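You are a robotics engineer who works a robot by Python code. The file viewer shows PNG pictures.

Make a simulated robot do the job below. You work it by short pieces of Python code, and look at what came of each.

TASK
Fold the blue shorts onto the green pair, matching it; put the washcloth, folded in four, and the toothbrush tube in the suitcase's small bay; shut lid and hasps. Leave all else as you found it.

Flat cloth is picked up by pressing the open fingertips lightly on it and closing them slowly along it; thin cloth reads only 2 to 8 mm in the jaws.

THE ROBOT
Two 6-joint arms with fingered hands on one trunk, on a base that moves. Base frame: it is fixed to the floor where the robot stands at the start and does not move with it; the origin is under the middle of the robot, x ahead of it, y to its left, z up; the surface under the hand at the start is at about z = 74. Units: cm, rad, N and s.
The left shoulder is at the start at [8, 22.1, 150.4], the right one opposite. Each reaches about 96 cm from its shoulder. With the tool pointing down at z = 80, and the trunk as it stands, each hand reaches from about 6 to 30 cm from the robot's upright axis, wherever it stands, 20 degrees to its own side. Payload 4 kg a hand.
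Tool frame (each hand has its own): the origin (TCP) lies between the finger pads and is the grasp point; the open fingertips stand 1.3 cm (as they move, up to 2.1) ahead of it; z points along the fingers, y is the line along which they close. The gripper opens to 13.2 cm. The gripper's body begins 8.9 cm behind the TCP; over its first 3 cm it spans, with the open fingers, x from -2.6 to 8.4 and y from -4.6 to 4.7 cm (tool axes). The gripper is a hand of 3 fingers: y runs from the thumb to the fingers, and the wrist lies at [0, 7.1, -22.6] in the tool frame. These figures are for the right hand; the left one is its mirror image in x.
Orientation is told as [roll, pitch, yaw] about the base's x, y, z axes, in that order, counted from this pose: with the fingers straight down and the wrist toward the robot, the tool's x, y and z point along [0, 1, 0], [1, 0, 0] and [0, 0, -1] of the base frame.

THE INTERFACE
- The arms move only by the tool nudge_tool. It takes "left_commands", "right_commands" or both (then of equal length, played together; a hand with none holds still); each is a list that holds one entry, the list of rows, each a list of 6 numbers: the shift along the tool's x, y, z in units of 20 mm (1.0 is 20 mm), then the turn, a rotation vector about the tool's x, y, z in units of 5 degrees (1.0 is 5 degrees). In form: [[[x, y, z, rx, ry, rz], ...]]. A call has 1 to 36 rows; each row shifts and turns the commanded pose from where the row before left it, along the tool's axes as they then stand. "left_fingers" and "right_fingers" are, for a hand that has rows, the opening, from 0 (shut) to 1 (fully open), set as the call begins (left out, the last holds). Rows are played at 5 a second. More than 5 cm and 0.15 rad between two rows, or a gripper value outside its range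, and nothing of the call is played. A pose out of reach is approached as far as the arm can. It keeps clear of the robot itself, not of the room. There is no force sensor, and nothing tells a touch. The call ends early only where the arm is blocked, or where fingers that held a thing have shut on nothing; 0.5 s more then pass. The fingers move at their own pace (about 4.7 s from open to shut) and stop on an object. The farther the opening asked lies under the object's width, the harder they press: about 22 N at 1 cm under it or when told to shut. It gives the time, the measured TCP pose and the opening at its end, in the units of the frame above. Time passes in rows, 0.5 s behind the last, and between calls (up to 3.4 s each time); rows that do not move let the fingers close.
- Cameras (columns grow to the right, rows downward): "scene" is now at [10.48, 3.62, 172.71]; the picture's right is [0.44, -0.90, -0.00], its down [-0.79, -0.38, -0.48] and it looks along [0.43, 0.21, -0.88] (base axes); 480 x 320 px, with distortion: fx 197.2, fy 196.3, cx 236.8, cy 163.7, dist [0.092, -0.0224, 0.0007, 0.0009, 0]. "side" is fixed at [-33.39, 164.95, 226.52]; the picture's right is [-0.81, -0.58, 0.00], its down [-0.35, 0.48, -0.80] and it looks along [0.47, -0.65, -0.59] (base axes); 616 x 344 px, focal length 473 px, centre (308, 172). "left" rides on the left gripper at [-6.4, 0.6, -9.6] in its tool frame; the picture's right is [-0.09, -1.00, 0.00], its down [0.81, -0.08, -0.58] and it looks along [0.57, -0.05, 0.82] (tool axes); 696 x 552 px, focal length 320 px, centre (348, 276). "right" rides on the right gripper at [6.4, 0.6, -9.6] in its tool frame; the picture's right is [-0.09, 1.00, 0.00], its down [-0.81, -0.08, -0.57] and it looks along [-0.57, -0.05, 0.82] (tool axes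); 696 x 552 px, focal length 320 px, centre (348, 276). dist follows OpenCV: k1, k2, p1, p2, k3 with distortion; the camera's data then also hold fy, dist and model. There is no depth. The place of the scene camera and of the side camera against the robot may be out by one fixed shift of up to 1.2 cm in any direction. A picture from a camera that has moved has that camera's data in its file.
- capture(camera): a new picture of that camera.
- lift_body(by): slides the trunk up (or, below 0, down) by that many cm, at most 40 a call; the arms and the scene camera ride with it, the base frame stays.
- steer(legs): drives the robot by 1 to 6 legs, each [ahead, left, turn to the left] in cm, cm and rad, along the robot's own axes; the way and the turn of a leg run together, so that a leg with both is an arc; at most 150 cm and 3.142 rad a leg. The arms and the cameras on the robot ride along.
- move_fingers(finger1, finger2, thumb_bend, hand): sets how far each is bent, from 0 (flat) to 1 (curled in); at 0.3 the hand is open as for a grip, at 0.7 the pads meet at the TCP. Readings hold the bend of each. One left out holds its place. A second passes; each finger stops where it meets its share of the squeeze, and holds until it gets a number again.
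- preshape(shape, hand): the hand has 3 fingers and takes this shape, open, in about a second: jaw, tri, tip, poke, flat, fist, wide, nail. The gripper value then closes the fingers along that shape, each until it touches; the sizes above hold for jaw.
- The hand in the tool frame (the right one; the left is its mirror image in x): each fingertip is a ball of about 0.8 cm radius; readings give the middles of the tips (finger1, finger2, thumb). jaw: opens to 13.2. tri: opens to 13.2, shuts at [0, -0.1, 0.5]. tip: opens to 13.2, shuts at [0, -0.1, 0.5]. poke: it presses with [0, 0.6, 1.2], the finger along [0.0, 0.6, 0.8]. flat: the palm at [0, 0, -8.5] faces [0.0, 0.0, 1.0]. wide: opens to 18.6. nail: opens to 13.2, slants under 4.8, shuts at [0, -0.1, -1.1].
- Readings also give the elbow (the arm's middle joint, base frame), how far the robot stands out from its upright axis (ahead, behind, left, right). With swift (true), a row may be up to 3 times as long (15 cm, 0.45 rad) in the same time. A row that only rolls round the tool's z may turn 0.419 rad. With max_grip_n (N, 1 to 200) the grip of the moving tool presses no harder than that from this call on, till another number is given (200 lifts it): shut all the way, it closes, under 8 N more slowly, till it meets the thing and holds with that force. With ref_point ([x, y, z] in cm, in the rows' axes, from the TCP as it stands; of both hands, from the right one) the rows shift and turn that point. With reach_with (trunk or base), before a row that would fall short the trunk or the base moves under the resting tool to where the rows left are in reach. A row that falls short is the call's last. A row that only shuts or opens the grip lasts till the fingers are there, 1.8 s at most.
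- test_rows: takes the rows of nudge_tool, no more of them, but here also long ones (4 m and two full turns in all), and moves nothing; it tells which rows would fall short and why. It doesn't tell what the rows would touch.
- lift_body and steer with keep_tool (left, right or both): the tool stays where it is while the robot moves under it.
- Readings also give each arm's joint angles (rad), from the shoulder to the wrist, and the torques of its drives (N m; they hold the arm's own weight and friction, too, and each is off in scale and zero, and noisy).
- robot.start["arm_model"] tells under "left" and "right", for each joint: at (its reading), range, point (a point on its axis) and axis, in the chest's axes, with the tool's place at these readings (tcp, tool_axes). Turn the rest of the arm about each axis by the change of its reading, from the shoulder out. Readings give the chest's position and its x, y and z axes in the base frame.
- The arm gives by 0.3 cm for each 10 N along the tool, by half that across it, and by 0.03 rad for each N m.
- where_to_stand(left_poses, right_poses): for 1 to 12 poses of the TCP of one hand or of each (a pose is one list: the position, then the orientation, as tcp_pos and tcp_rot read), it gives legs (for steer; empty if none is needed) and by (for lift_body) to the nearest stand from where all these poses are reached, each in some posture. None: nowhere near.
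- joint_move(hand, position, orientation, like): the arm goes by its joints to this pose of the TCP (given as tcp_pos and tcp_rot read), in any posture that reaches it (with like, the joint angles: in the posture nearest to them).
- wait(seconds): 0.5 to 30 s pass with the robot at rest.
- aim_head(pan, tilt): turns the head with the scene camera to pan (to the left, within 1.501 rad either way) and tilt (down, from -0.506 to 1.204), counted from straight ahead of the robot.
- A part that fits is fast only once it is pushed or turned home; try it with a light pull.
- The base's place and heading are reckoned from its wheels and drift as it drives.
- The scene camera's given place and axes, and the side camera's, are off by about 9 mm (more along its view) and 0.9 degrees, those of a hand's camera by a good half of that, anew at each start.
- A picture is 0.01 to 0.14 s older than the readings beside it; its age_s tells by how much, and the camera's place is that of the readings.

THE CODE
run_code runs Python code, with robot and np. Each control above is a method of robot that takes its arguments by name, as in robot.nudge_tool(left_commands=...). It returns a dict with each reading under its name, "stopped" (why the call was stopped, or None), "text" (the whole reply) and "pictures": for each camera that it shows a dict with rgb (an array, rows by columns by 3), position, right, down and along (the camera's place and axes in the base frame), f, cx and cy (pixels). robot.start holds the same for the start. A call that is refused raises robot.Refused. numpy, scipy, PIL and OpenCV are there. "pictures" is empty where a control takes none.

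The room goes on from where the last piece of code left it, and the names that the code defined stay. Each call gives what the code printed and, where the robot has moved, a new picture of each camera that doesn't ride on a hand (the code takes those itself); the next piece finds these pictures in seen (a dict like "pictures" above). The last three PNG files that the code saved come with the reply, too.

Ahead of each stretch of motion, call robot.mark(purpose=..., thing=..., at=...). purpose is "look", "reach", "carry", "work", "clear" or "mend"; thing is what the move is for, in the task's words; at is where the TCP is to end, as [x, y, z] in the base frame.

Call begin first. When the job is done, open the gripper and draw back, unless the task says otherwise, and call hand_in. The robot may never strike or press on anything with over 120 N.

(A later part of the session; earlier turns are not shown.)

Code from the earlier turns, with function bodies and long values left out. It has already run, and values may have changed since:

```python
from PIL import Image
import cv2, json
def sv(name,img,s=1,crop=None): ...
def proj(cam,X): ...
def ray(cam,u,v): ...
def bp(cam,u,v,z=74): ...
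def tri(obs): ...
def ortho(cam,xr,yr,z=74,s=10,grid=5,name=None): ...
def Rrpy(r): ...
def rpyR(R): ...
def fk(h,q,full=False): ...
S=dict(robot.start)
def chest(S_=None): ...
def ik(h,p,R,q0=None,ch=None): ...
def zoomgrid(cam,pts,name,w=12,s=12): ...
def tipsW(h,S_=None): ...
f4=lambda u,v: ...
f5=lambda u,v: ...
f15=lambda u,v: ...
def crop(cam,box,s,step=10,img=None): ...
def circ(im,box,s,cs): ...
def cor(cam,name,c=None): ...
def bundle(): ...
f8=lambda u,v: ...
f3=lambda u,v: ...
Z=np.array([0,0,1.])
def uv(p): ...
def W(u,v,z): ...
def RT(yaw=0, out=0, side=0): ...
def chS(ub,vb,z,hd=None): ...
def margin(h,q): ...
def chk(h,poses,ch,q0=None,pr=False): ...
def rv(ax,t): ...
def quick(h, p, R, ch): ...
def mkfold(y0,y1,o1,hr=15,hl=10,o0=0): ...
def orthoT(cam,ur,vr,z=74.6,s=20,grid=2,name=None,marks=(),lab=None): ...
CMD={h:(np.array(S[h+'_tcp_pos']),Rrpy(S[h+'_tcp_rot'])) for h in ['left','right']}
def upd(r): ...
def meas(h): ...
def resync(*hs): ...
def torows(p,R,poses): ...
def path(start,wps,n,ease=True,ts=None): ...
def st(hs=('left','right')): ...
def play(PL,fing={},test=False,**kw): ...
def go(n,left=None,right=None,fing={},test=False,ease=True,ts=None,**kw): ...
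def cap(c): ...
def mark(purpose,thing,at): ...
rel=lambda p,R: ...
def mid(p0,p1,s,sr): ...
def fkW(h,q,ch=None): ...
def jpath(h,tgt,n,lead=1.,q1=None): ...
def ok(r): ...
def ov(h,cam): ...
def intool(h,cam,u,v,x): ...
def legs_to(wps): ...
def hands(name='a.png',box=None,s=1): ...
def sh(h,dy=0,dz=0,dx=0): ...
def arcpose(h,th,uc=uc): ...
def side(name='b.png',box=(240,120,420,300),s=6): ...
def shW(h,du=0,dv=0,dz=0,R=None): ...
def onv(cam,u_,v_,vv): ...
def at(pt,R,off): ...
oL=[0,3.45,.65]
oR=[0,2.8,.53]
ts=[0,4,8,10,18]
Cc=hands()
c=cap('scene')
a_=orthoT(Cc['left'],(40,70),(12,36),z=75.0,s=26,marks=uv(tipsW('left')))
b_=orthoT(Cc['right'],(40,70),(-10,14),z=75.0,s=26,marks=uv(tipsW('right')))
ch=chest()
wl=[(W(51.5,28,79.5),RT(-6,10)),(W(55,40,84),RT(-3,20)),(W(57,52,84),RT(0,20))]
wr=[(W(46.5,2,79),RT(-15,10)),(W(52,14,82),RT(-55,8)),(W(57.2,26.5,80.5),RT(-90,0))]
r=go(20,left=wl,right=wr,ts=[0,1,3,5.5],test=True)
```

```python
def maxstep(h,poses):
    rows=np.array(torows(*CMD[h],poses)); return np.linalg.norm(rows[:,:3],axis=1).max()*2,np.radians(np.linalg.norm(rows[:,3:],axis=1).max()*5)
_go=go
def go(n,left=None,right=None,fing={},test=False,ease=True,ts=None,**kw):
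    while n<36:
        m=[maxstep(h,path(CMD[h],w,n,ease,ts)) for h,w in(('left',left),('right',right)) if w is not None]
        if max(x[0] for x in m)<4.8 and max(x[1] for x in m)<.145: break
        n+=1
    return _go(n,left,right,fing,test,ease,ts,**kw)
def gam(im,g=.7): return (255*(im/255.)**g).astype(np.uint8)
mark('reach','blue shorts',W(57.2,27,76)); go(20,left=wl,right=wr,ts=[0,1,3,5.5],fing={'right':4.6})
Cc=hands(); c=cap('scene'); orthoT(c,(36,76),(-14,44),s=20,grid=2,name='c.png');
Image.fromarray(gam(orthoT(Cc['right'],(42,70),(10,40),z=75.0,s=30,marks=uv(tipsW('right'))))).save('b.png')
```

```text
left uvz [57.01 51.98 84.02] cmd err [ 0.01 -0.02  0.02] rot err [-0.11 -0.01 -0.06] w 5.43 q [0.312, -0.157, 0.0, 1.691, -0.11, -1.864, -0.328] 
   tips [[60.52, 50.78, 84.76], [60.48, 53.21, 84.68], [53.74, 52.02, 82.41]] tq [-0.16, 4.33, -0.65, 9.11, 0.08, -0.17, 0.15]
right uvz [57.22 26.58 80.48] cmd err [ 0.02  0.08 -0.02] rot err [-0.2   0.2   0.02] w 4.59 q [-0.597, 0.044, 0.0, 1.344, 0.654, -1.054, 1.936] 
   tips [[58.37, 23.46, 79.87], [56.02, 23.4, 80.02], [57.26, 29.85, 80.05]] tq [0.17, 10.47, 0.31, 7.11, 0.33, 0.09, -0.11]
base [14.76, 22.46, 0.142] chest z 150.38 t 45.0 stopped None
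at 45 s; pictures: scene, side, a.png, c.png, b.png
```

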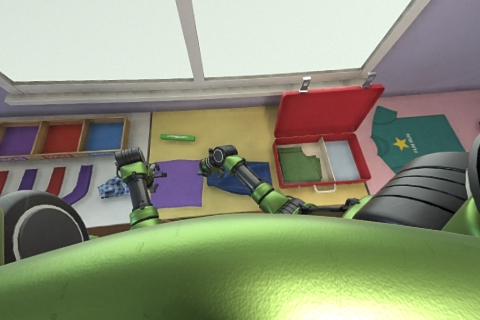

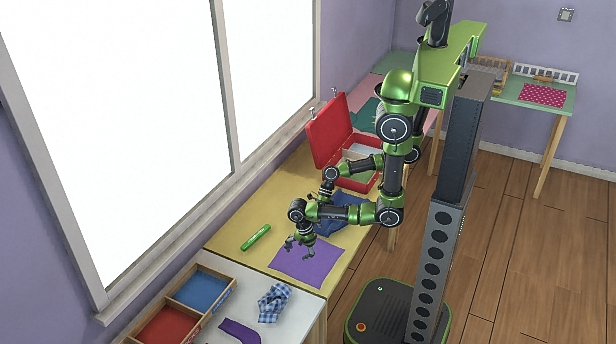

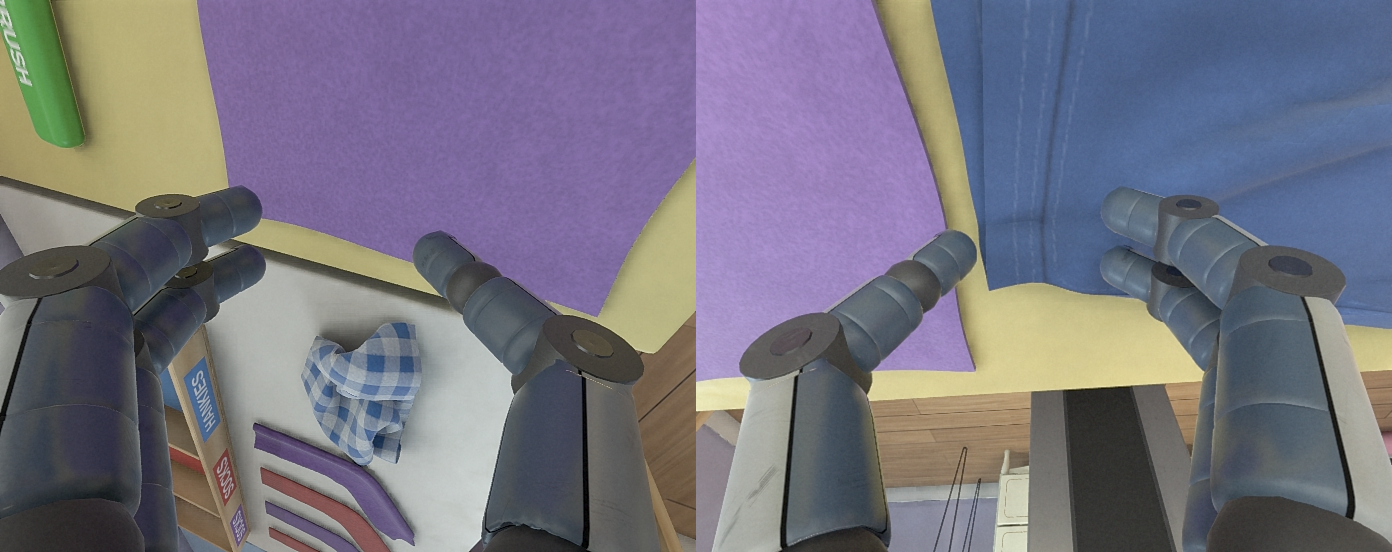

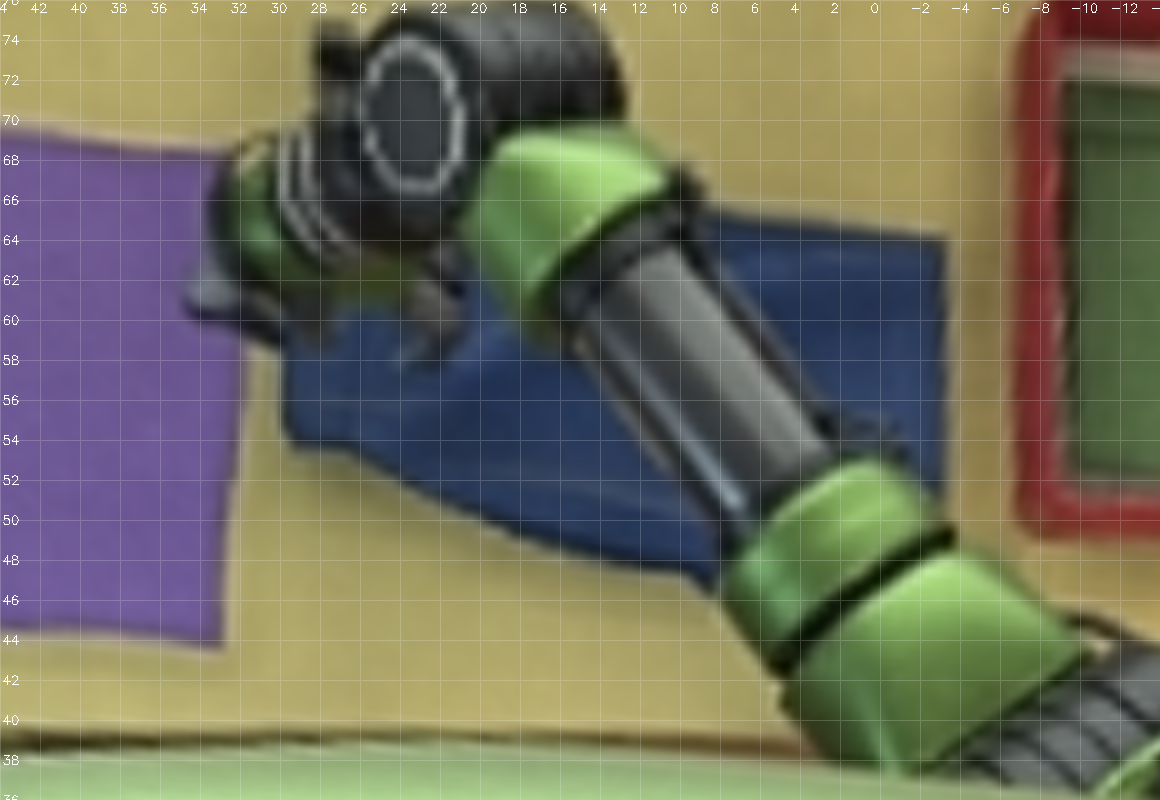

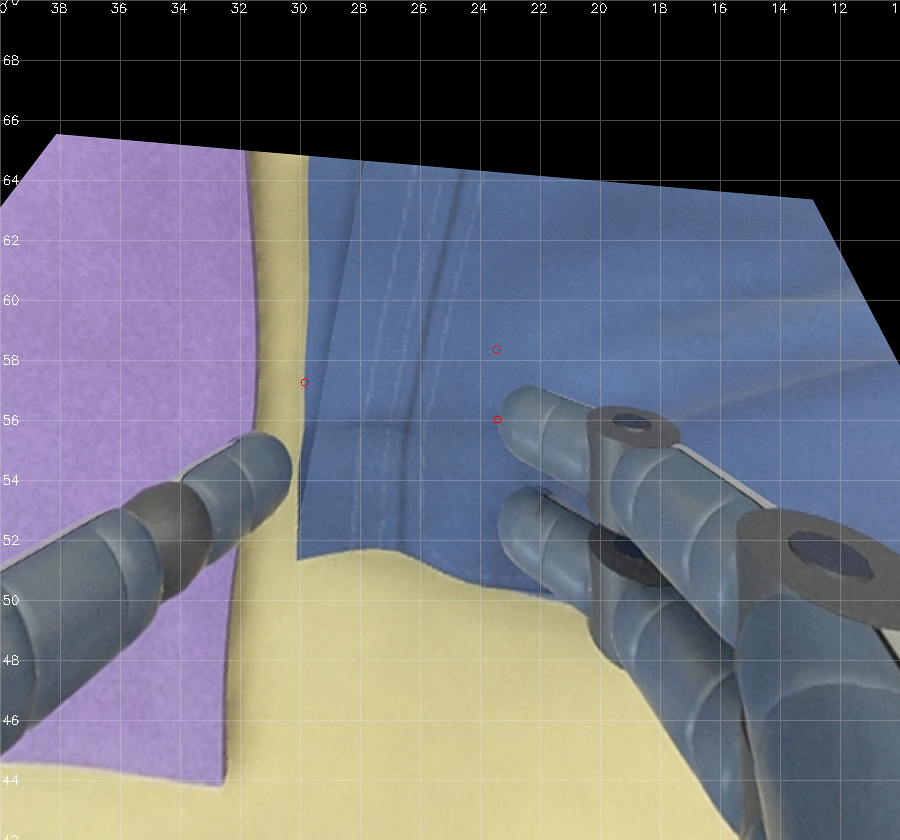

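```python
Rg=RT(-90,0,-4.5)
g0=at(W(57.2,30.5,75.08),Rg,[0,-3.27,.43])
print(uv(g0[0]), uv(g0[0]+Rg@np.array([0,3.15,.54])))
mark('reach','blue shorts',g0[0])
go(8,right=[(g0[0]+Z*1.5,Rg),g0],ts=[0,4,8])
print(S['right_fingertips'])
def hand(h,name='a.png',box=None,s=1.5):
    c=cap(h); im=c['rgb']
    if box: im=im[box[1]:box[3],box[0]:box[2]]
    Image.fromarray(gam(cv2.resize(np.ascontiguousarray(im),None,fx=s,fy=s,interpolation=cv2.INTER_CUBIC),.75)).save(name); return c
c=hand('right',box=(170,60,530,380),s=3)
```

```text
[57.2  27.27 75.77] [57.2  24.09 75.47]
right uvz [57.2  27.34 75.73] cmd err [-0.    0.07 -0.04] rot err [-0.07 -0.12  0.03] w 4.59 q [-0.651, 0.131, 0.0, 1.103, 0.613, -0.923, 1.922] 
   tips [[58.35, 24.18, 75.37], [56.0, 24.13, 75.51], [57.25, 30.57, 75.05]] tq [0.4, 11.87, 0.41, 5.84, 0.17, 0.11, -0.17]
base [14.76, 22.46, 0.142] chest z 150.39 t 47.1 stopped None
[[1.15, 3.12, 0.61], [-1.2, 3.18, 0.47], [0.05, -3.27, 0.42]]
at 47 s; pictures: scene, side, a.png
```

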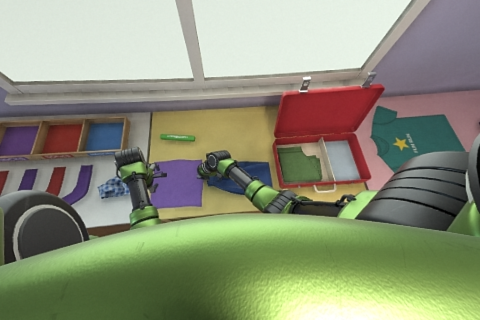

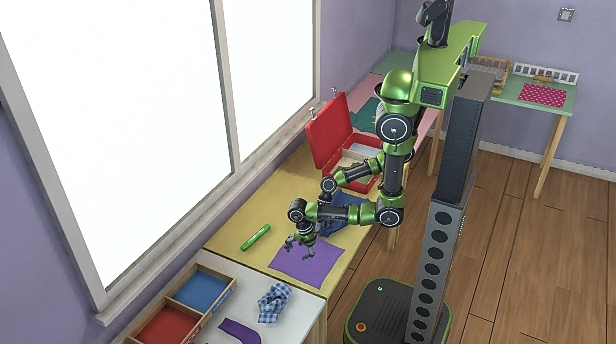

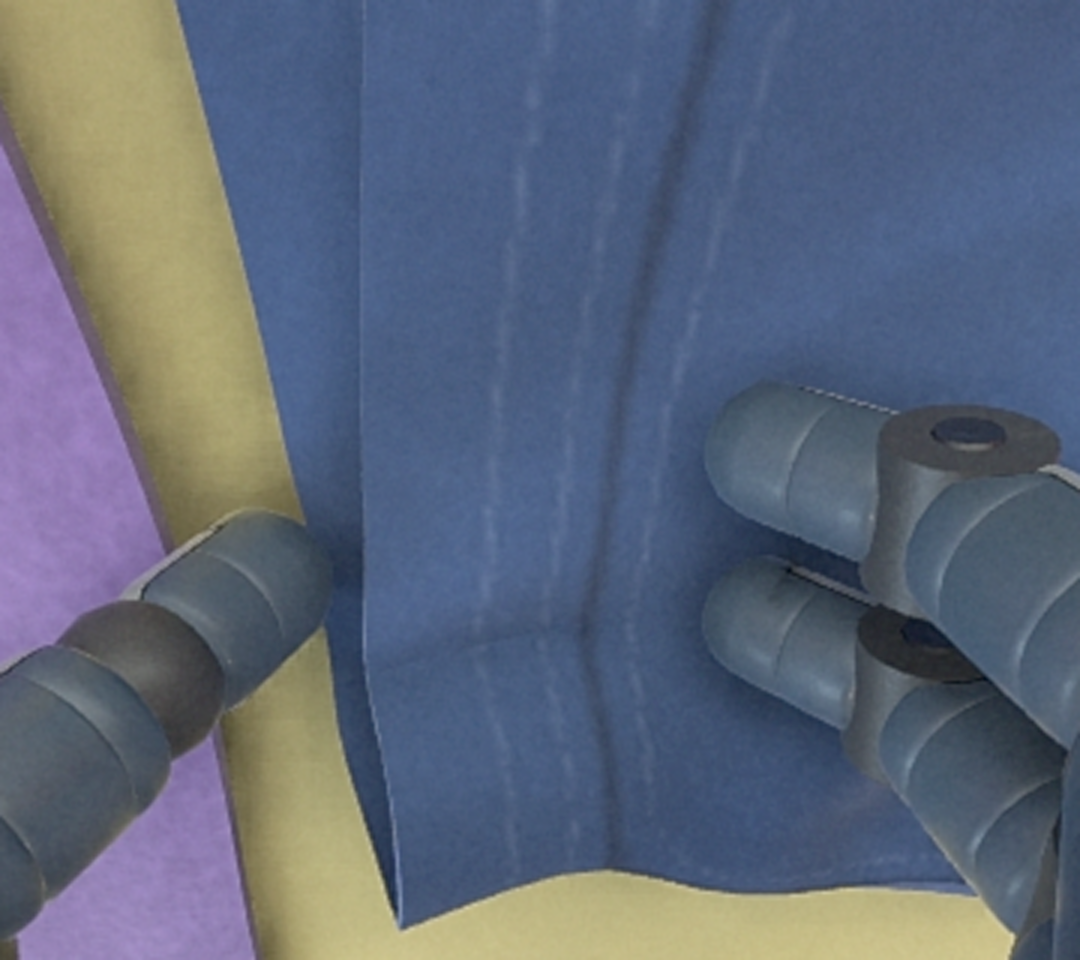

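```python
go(2,right=[shW('right',0,0,-.22)],ease=False); print(S['right_fingertips'])
c=hand('right',box=(170,60,530,380),s=3)
```

```text
right uvz [57.2  27.39 75.66] cmd err [-0.    0.12  0.11] rot err [-0.07 -0.12  0.03] w 4.59 q [-0.651, 0.134, 0.0, 1.098, 0.614, -0.92, 1.922] 
   tips [[58.35, 24.24, 75.3], [56.0, 24.19, 75.44], [57.25, 30.45, 74.98]] tq [0.14, 11.59, -0.1, 5.43, 0.35, 0.24, -0.18]
base [14.76, 22.46, 0.142] chest z 150.39 t 47.6 stopped None
[[1.15, 3.12, 0.61], [-1.2, 3.18, 0.47], [0.05, -3.1, 0.43]]
at 48 s; pictures: scene, side, a.png
```

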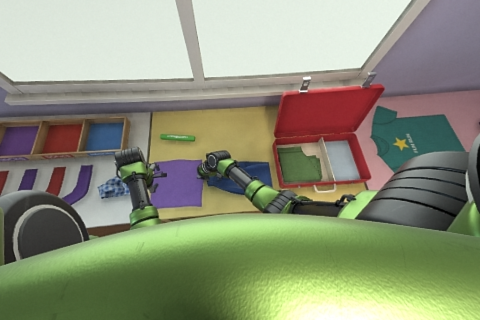

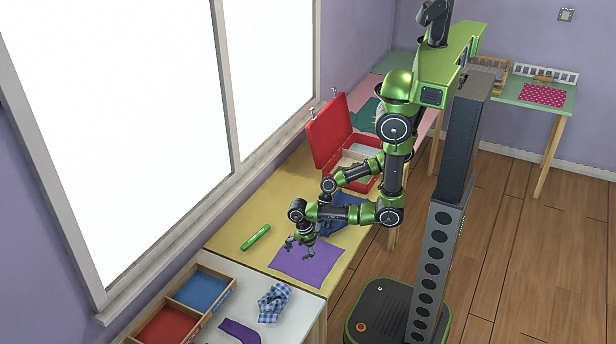

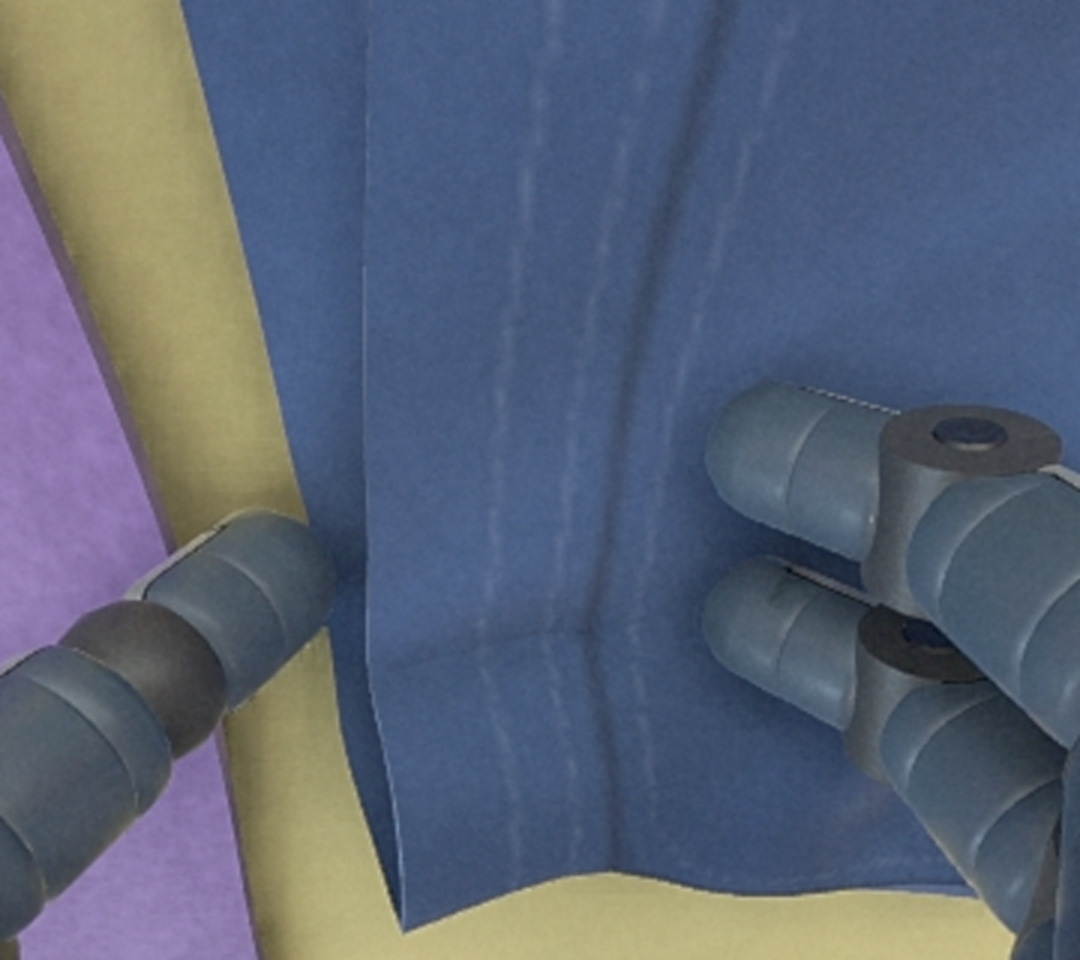

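```python
def pinch_path(h,fixed,zo,zi,ss,Rfun,inner='fingers'):
    # inner tips stay at `fixed` (height zi), outer tip slides on the table (height zo)
    out=[]
    for s in ss:
        zt=np.interp(s,[1.8,2.3,4,5.7,7],[.03,.11,.3,.4,.42]); zf=np.interp(s,[1.8,2.3,4,5.7,7],[.3,.32,.46,.54,.54])
        if inner=='fingers':
            ph=np.degrees(np.arcsin((zi-zo+zf-zt)/s)); out.append(at(np.r_[fixed[:2],zi],Rfun(ph),[0,s/2,zf]))
        else:
            ph=np.degrees(np.arcsin((zi-zo+zt-zf)/s)); out.append(at(np.r_[fixed[:2],zi],Rfun(ph),[0,-s/2,zt]))
    return out
poses=pinch_path('right',W(57.2,24.1,0),74.85,75.24,[5.8,5.2,4.6,4.0,3.5,3.1,3.1],lambda ph:RT(-90,0,-ph))
print(np.array([uv(p) for p,R in poses]))
mark('work','blue shorts',poses[-1][0])
play({'right':poses},fing={'right':0}); print(S['right_fingertips'],S['right_bend'])
c=hand('right',box=(170,60,530,380),s=3); side('b.png',(280,180,380,260),11);
```

```text
[[57.2  27.04 75.51]
 [57.2  26.74 75.49]
 [57.2  26.44 75.45]
 [57.2  26.14 75.42]
 [57.2  25.89 75.37]
 [57.2  25.69 75.33]
 [57.2  25.69 75.33]]
right uvz [57.44 26.17 75.8 ] cmd err [0.24 0.47 0.47] rot err [0.51 0.07 0.08] w 1.16 q [-0.667, 0.154, 0.0, 1.087, 0.497, -0.962, 2.007] 
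   tips [[58.69, 25.0, 75.38], [56.28, 24.86, 75.37], [57.42, 28.04, 75.1]] tq [1.35, 6.47, -0.1, 2.57, -0.82, -0.25, -0.16]
base [14.76, 22.46, 0.142] chest z 150.39 t 49.6 stopped None
[[1.24, 1.08, 0.62], [-1.17, 1.21, 0.65], [-0.02, -1.97, 0.36]] [0.68, 0.67, 0.64]
at 50 s; pictures: scene, side, a.png, b.png
```

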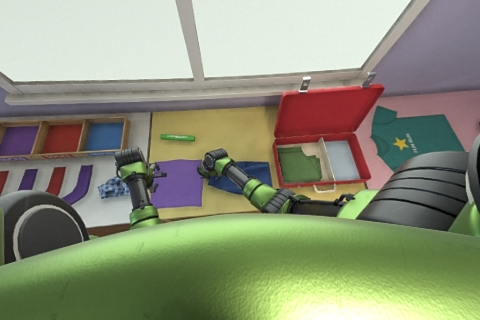

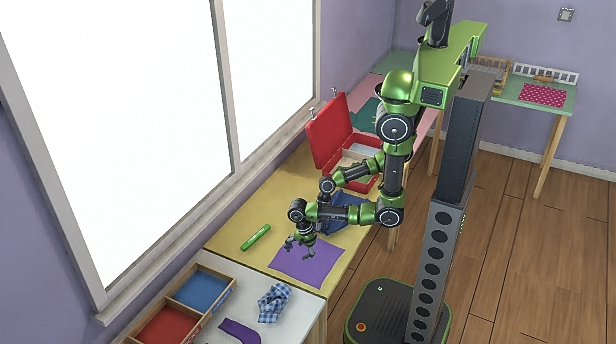

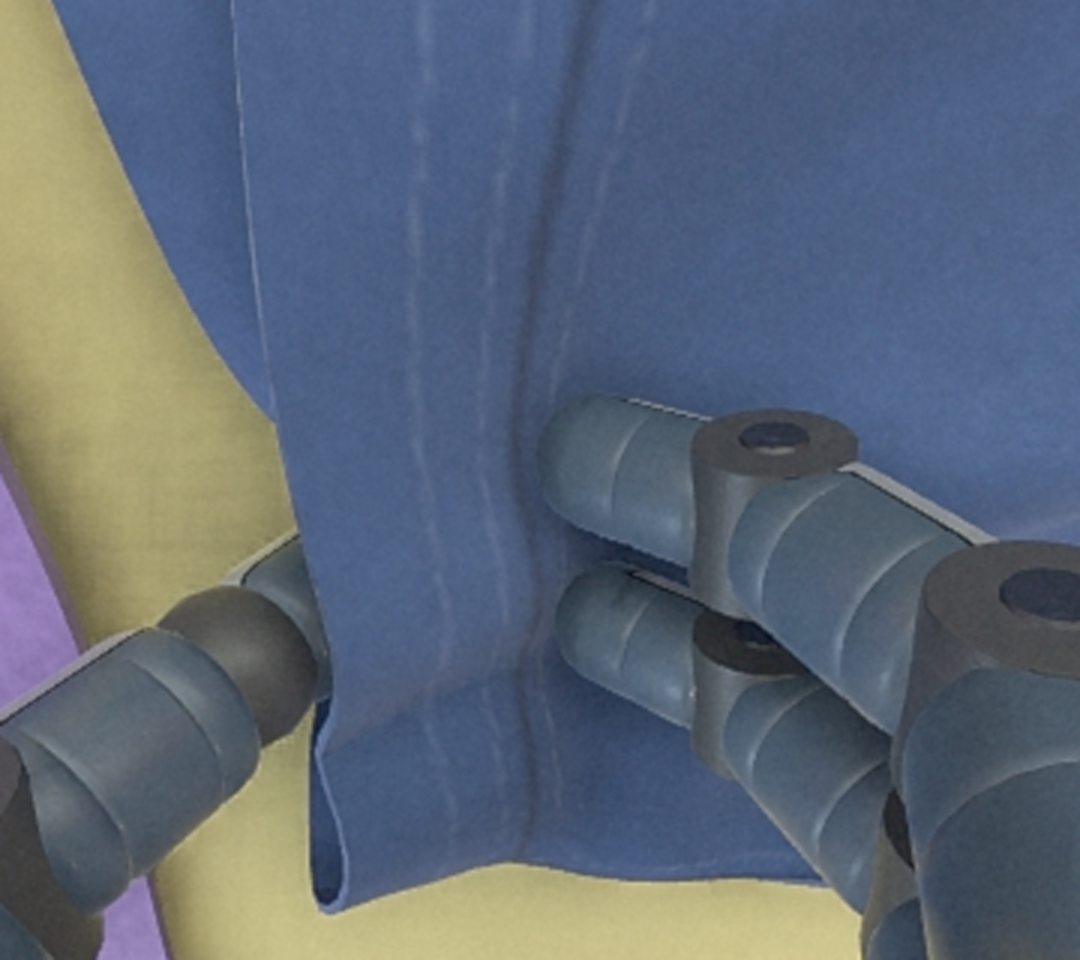

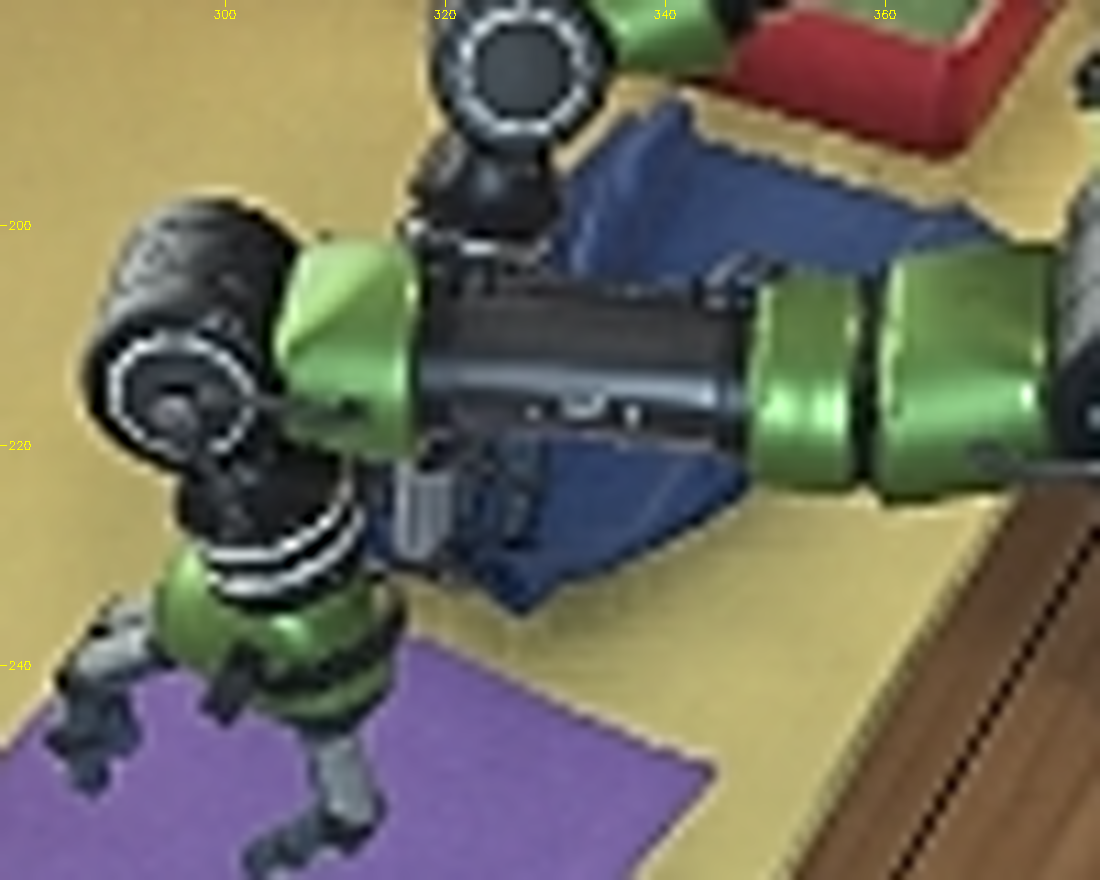

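```python
go(5,right=[shW('right',0,-.1,.3)],ease=False,fing={'right':0}); print(S['right_fingertips'],S['right_bend'])
c=hand('right',box=(170,60,530,380),s=3)
```

```text
right uvz [57.36 25.89 75.87] cmd err [0.16 0.29 0.24] rot err [-0.05 -0.01  0.08] w 0.95 q [-0.668, 0.148, 0.0, 1.1, 0.483, -0.97, 2.019] 
   tips [[58.59, 25.18, 75.51], [56.15, 25.23, 75.55], [57.36, 27.17, 75.46]] tq [0.15, 8.73, 0.42, 4.48, 0.32, -0.24, 0.01]
base [14.76, 22.46, 0.142] chest z 150.38 t 51.1 stopped None
[[1.23, 0.63, 0.49], [-1.21, 0.58, 0.44], [0.01, -1.33, 0.16]] [0.71, 0.71, 0.65]
at 51 s; pictures: scene, side, a.png
```

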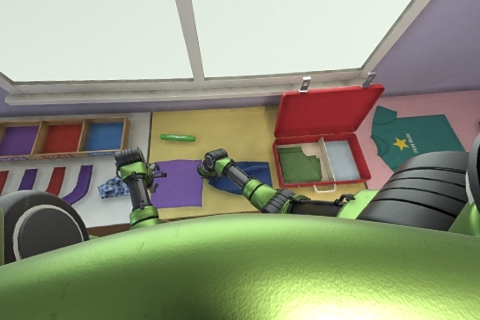

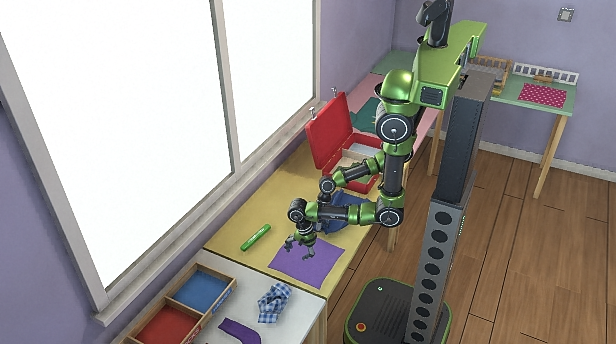

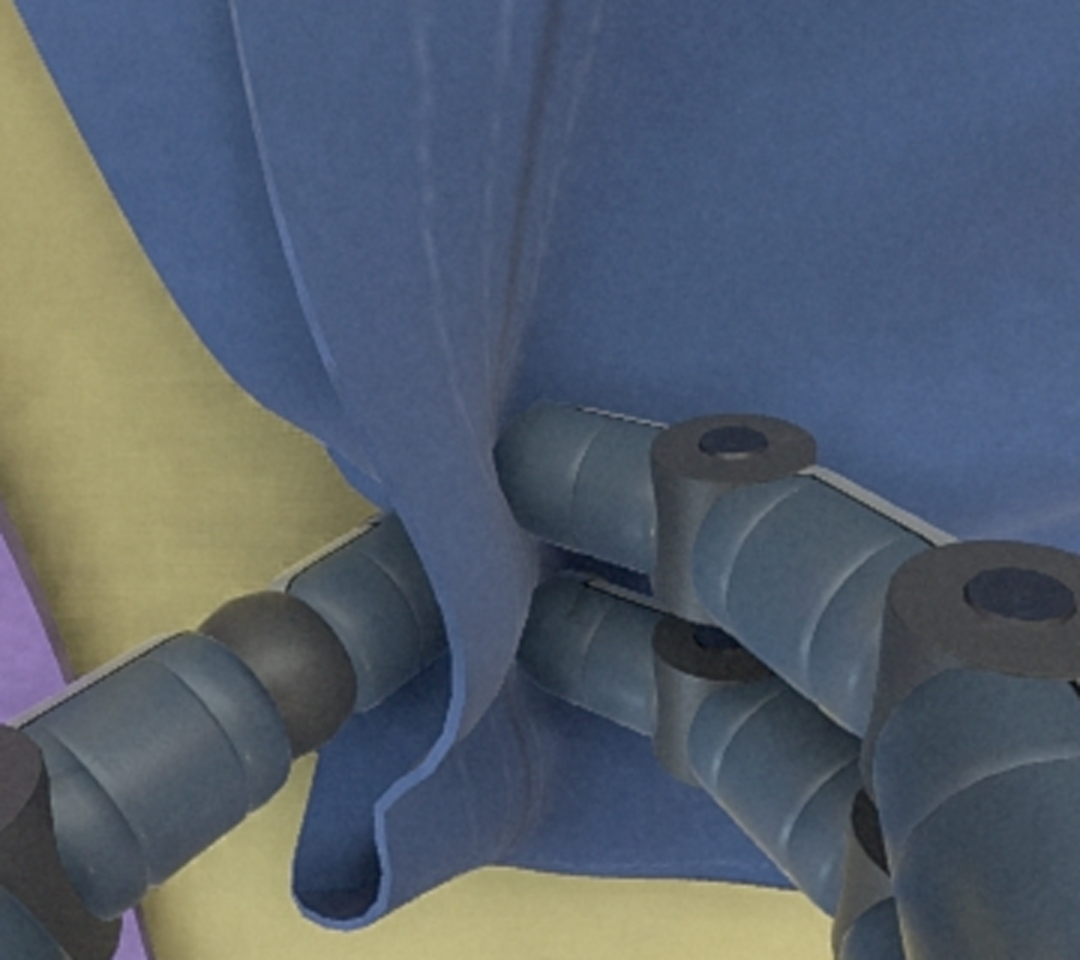

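```python
w1=(W(57.2,23.8,83),RT(-88,4,-6))
mark('carry','blue shorts',W(67.5,-18.5,79))
go(9,right=[w1]); print(S['right_fingertips'],S['right_bend'])
c=hand('right'); side('b.png',(280,170,380,260),11); c=cap('scene'); Image.fromarray(gam(crop(c,(180,130,300,215),10))).save('c.png')
```

```text
right uvz [57.22 23.92 83.03] cmd err [0.02 0.12 0.03] rot err [-0.19  0.06 -0.2 ] w 0.84 q [-0.613, -0.014, 0.0, 1.503, 0.497, -1.14, 2.004] 
   tips [[58.46, 23.35, 82.62], [56.08, 23.25, 82.46], [57.21, 25.22, 82.73]] tq [-0.08, 9.78, 0.04, 7.31, 0.21, 0.15, -0.1]
base [14.76, 22.46, 0.142] chest z 150.38 t 53.3 stopped None
[[1.19, 0.55, 0.55], [-1.2, 0.57, 0.56], [0.01, -1.33, 0.16]] [0.71, 0.71, 0.65]
at 53 s; pictures: scene, side, a.png, b.png, c.png
```

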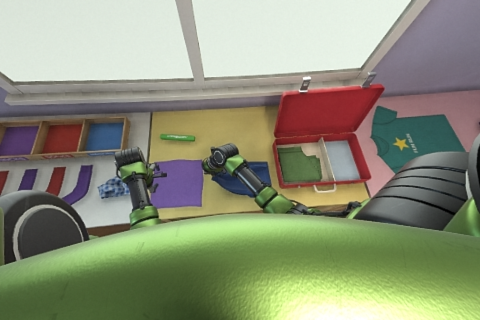

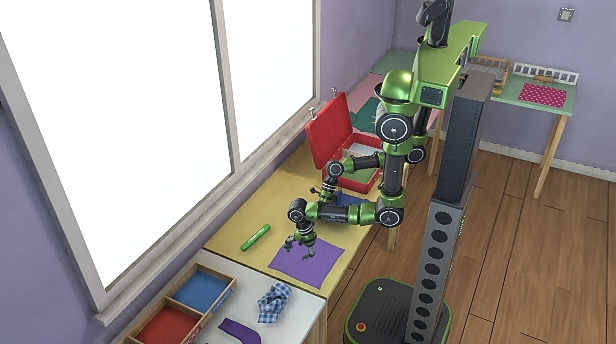

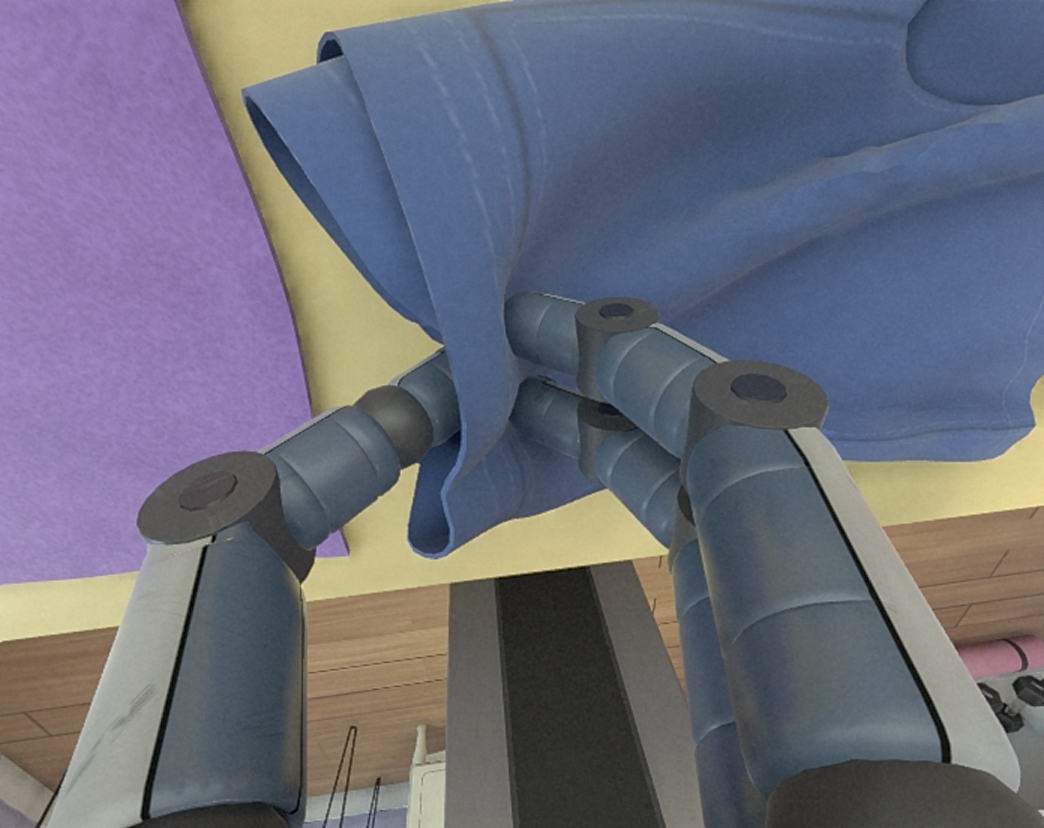

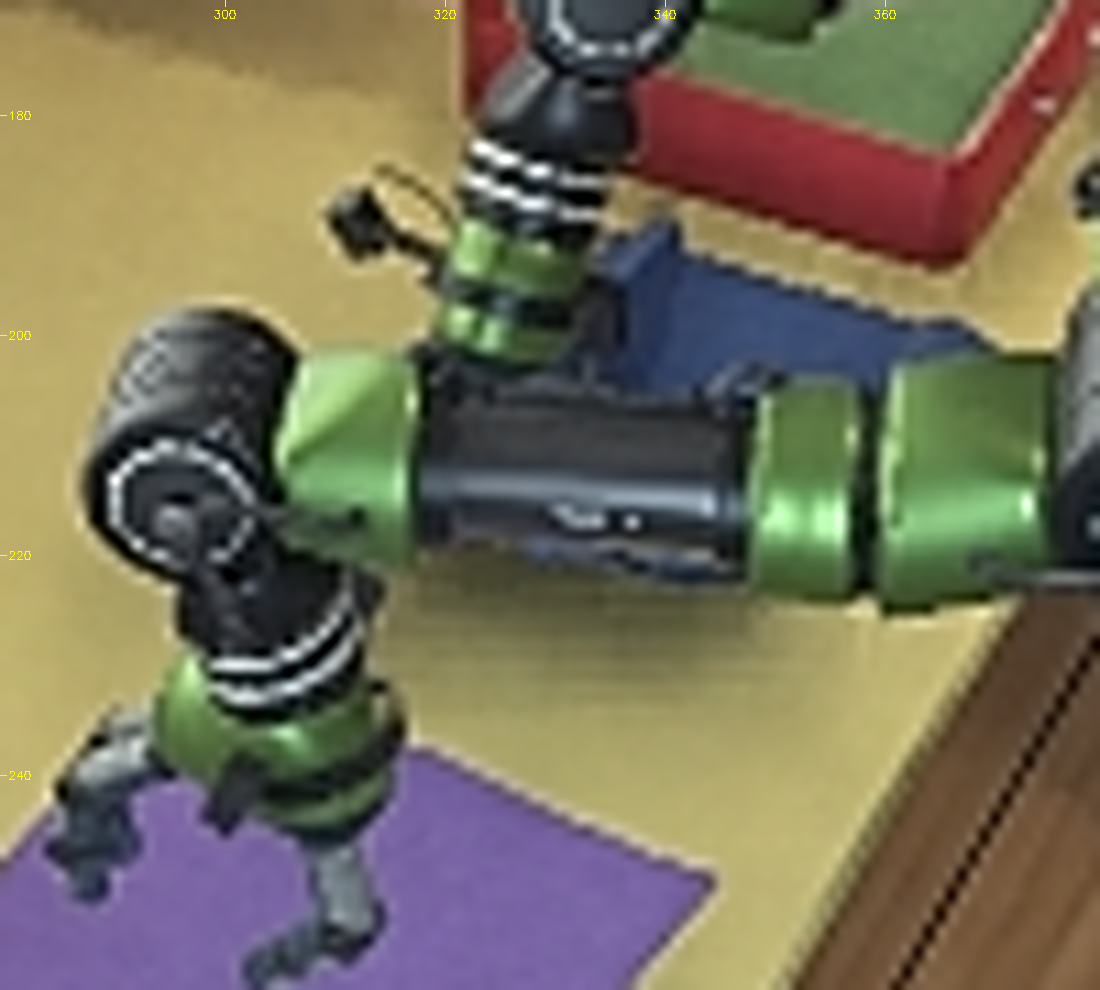

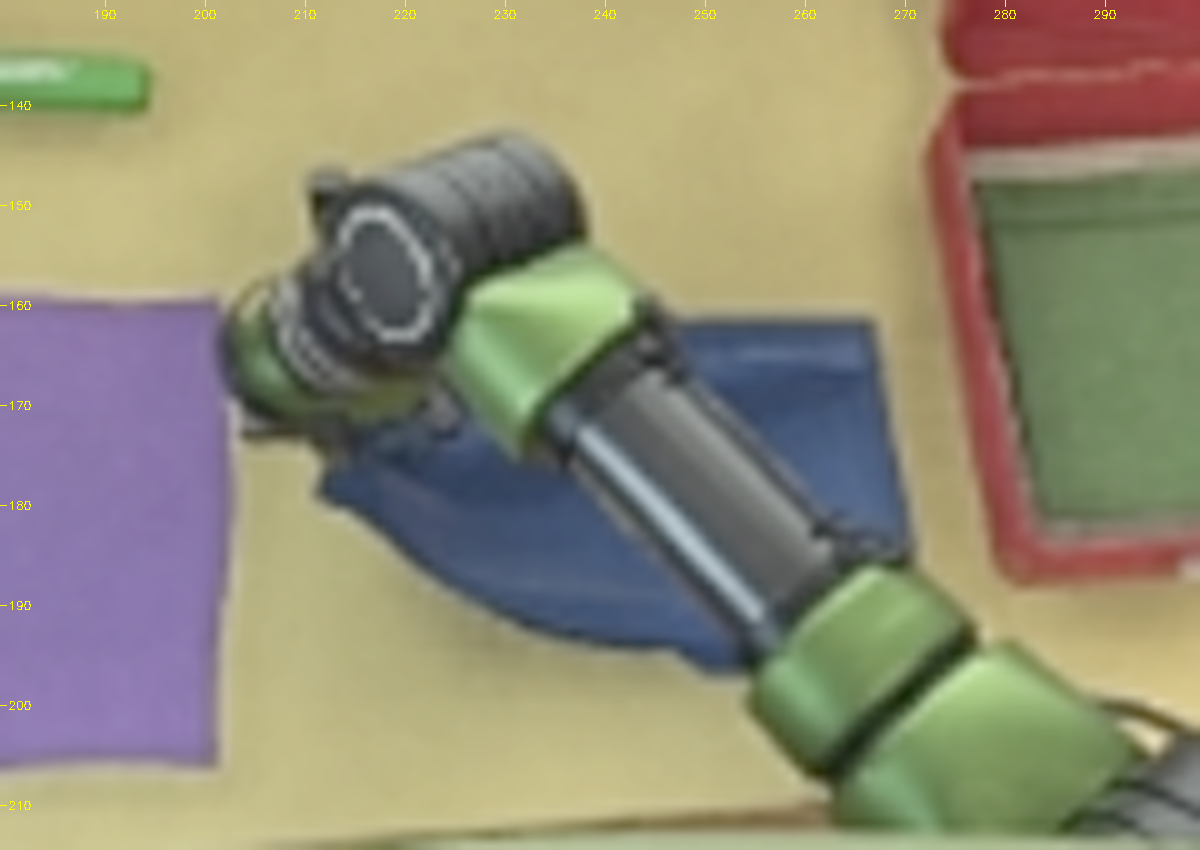

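```python
def RY(yaw,tilt,roll=0): return rv(Z,np.radians(yaw))@RT(0,tilt,roll)
wps=[(W(57.2,18,91.5),RY(-87,20)),(W(57.5,10,100),RY(-78,40)),(W(58,3,108),RY(-55,60)),(W(60,0,113.5),RY(-35,68)),(W(65,-10,114),RY(-12,66)),(W(67,-17.5,113.5),RY(0,63))]
ts=[0,1,2,3,3.8,4.8,5.6]
pp=path(CMD['right'],wps,36,True,ts)
chk('right',pp[::3]+[pp[-1]],chest(),pr=True); print(maxstep('right',pp))
r=play({'right':pp},test=True)
```

```text
right [57.19 23.5  83.53] [-0.61 -0.01  0.    1.51  0.49 -1.16  2.01] err 0.00 elbow [ 28.13  -0.18 112.86] wrist [ 55.91  19.18 106.74]
right [57.17 22.4  85.37] [-0.61 -0.01  0.    1.57  0.43 -1.26  2.05] err 0.00 elbow [ 28.12  -0.19 112.86] wrist [ 56.18  19.31 108.78]
right [57.17 20.64 87.98] [-0.6  -0.    0.    1.65  0.37 -1.39  2.1 ] err 0.00 elbow [ 28.23  -0.14 112.87] wrist [ 56.58  19.32 111.58]
right [57.2  17.8  91.75] [-0.59  0.01  0.    1.74  0.29 -1.57  2.13] err 0.00 elbow [ 28.58   0.04 112.91] wrist [ 57.12  19.11 115.35]
right [57.35 13.14 96.74] [-0.6   0.    0.    1.87  0.12 -1.81  2.06] err 0.00 elbow [ 28.47   0.02 112.9 ] wrist [ 56.31  19.11 119.6 ]
right [ 57.58   7.64 102.52] [-0.62 -0.04  0.    2.03 -0.12 -2.01  1.82] err 0.00 elbow [ 27.02  -0.9  112.76] wrist [ 53.6   18.27 123.26]
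right [ 58.07   2.78 108.37] [-0.66 -0.18  0.    2.23 -0.41 -2.01  1.41] err 0.49 elbow [ 22.79  -4.09 112.82] wrist [ 48.13  15.57 125.28]
right [ 59.89   0.18 113.45] [-0.58 -0.29  0.    2.43 -0.48 -1.91  0.99] err 0.00 elbow [ 19.31  -6.06 113.35] wrist [ 45.15  10.81 128.57]
right [ 63.02  -5.51 113.91] [-0.15 -0.35  0.    2.5  -0.23 -1.73  0.44] err 0.00 elbow [ 15.92  -3.62 113.88] wrist [ 46.32   1.07 129.29]
right [ 65.27 -10.79 113.99] [ 0.23 -0.29  0.    2.46  0.02 -1.73 -0.04] err 0.00 elbow [ 18.48  -0.6  113.33] wrist [ 47.94  -7.48 129.72]
right [ 66.28 -14.1  113.84] [ 0.41 -0.21  0.    2.4   0.13 -1.79 -0.26] err 0.00 elbow [ 21.63  -0.63 112.89] wrist [ 49.08 -12.42 129.97]
right [ 66.8  -16.33 113.64] [ 0.51 -0.15  0.    2.35  0.19 -1.83 -0.39] err 0.00 elbow [ 23.75  -1.35 112.73] wrist [ 49.78 -15.74 130.04]
right [ 67.  -17.5 113.5] [ 0.55 -0.11  0.    2.32  0.21 -1.86 -0.45] err 0.00 elbow [ 24.81  -1.91 112.7 ] wrist [ 50.11 -17.5  130.04]
(np.float64(2.7370212151169016), np.float64(0.13176462769517977))
right hand would fall short: row 17, 18 (row 17: joint 5 at its end (1 is at the shoulder); short by 2.0 cm and 0.087 rad; another posture of the arm reaches the last pose; with reach_with the robot looks for a place from which the rows are in reach)
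right fingertips at the last pose, as now bent (base frame): [[69.2, -7.0, 113.8], [69.5, -9.4, 113.8], [68.2, -8.4, 112.4]]
at 53 s; pictures: scene, side
```

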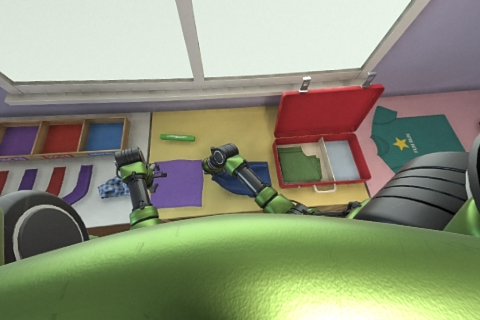

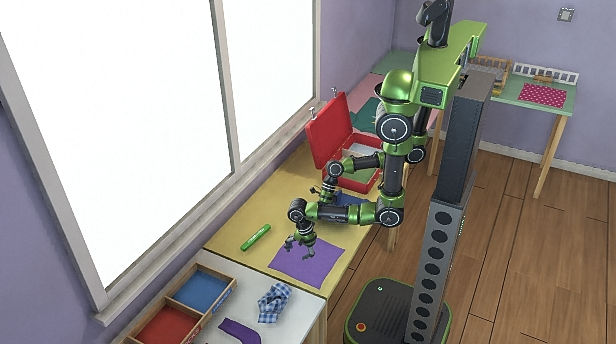

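```python
for p in [(57.2,18,91.5),(57.5,10,100),(58,3,108),(60,0,113.5)]:
    for yw in [-87,-70,-50,-30,-10]:
        print(p,yw,[round(float(quick('right',W(*p),RY(yw,t),chest())['bend']),2) for t in [-10,0,15,30,45,60,70]])
```

```text
(57.2, 18, 91.5) -87 [1.39, 1.39, 1.44, 1.51, 1.59, 1.64, 1.65]
(57.2, 18, 91.5) -70 [1.62, 1.58, 1.55, 1.56, 1.59, 1.62, 1.63]
(57.2, 18, 91.5) -50 [1.86, 1.79, 1.7, 1.62, 1.57, 1.55, 1.55]
(57.2, 18, 91.5) -30 [2.06, 1.98, 1.83, 1.68, 1.55, 1.45, 1.42]
(57.2, 18, 91.5) -10 [2.21, 2.12, 1.95, 1.74, 1.51, 1.3, 1.21]
(57.5, 10, 100) -87 [1.74, 1.73, 1.75, 1.8, 1.85, 1.9, 1.92]
(57.5, 10, 100) -70 [1.95, 1.91, 1.87, 1.84, 1.84, 1.84, 1.85]
(57.5, 10, 100) -50 [2.17, 2.11, 2.01, 1.9, 1.81, 1.75, 1.72]
(57.5, 10, 100) -30 [2.37, 2.29, 2.15, 1.96, 1.77, 1.61, 1.54]
(57.5, 10, 100) -10 [2.52, 2.43, 2.25, 2.01, 1.72, 1.43, 1.28]
(58, 3, 108) -87 [2.04, 2.04, 2.06, 2.07, 2.08, 2.09, 2.09]
(58, 3, 108) -70 [2.23, 2.21, 2.18, 2.13, 2.07, 2.02, 2.0]
(58, 3, 108) -50 [2.44, 2.41, 2.32, 2.19, 2.04, 1.91, 1.84]
(58, 3, 108) -30 [2.64, 2.58, 2.45, 2.25, 2.0, 1.75, 1.61]
(58, 3, 108) -10 [2.79, 2.71, 2.54, 2.29, 1.96, 1.57, 1.33]
(60, 0, 113.5) -87 [2.17, 2.2, 2.24, 2.25, 2.24, 2.21, 2.19]
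(60, 0, 113.5) -70 [2.35, 2.36, 2.35, 2.31, 2.23, 2.14, 2.09]
(60, 0, 113.5) -50 [2.56, 2.55, 2.5, 2.38, 2.22, 2.04, 1.93]
(60, 0, 113.5) -30 [2.76, 2.72, 2.62, 2.45, 2.19, 1.89, 1.7]
(60, 0, 113.5) -10 [2.93, 2.87, 2.71, 2.49, 2.17, 1.75, 1.46]
at 53 s; pictures: none, as the robot has not moved
```

```python
wps=[(W(57.2,18,91.5),RY(-77,22)),(W(57.5,10.5,100),RY(-55,46)),(W(58.5,5,108),RY(-32,60)),(W(60.5,1,113.5),RY(-18,66)),(W(65,-10,114),RY(-7,66)),(W(66.5,-17.5,113.5),RY(0,64))]
ts=[0,1.2,2.3,3.3,4.1,5,5.7]
pp=path(CMD['right'],wps,36,True,ts); print(maxstep('right',pp),chk('right',pp,chest()))
r=play({'right':pp},test=True)
if ok(r):
    mark('carry','blue shorts',W(67.5,-18.5,79)); play({'right':pp})
    c=hand('right'); side('b.png',(290,80,420,210),8); c=cap('scene'); Image.fromarray(gam(crop(c,(250,80,390,210),8))).save('c.png')
```

```text
(np.float64(2.731416803565505), np.float64(0.12233905232368604)) (np.float64(0.03779817092843851), np.float64(4.946803617980183e-10))
every row is in reach
right fingertips at the last pose, as now bent (base frame): [[68.7, -7.1, 113.8], [69.1, -9.5, 113.8], [67.8, -8.4, 112.4]]
right uvz [ 66.55 -17.41 113.58] cmd err [0.05 0.09 0.08] rot err [0.05 0.18 0.07] w 0.65 q [0.574, -0.14, 0.0, 2.346, 0.23, -1.843, -0.469] 
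   tips [[67.28, -16.22, 113.83], [67.15, -18.56, 113.69], [66.21, -17.34, 112.52]] tq [0.12, 8.35, -0.1, 6.45, 0.35, 0.58, -0.12]
base [14.76, 22.46, 0.142] chest z 150.38 t 60.9 stopped None
at 62 s; pictures: scene, side, a.png, b.png, c.png
```

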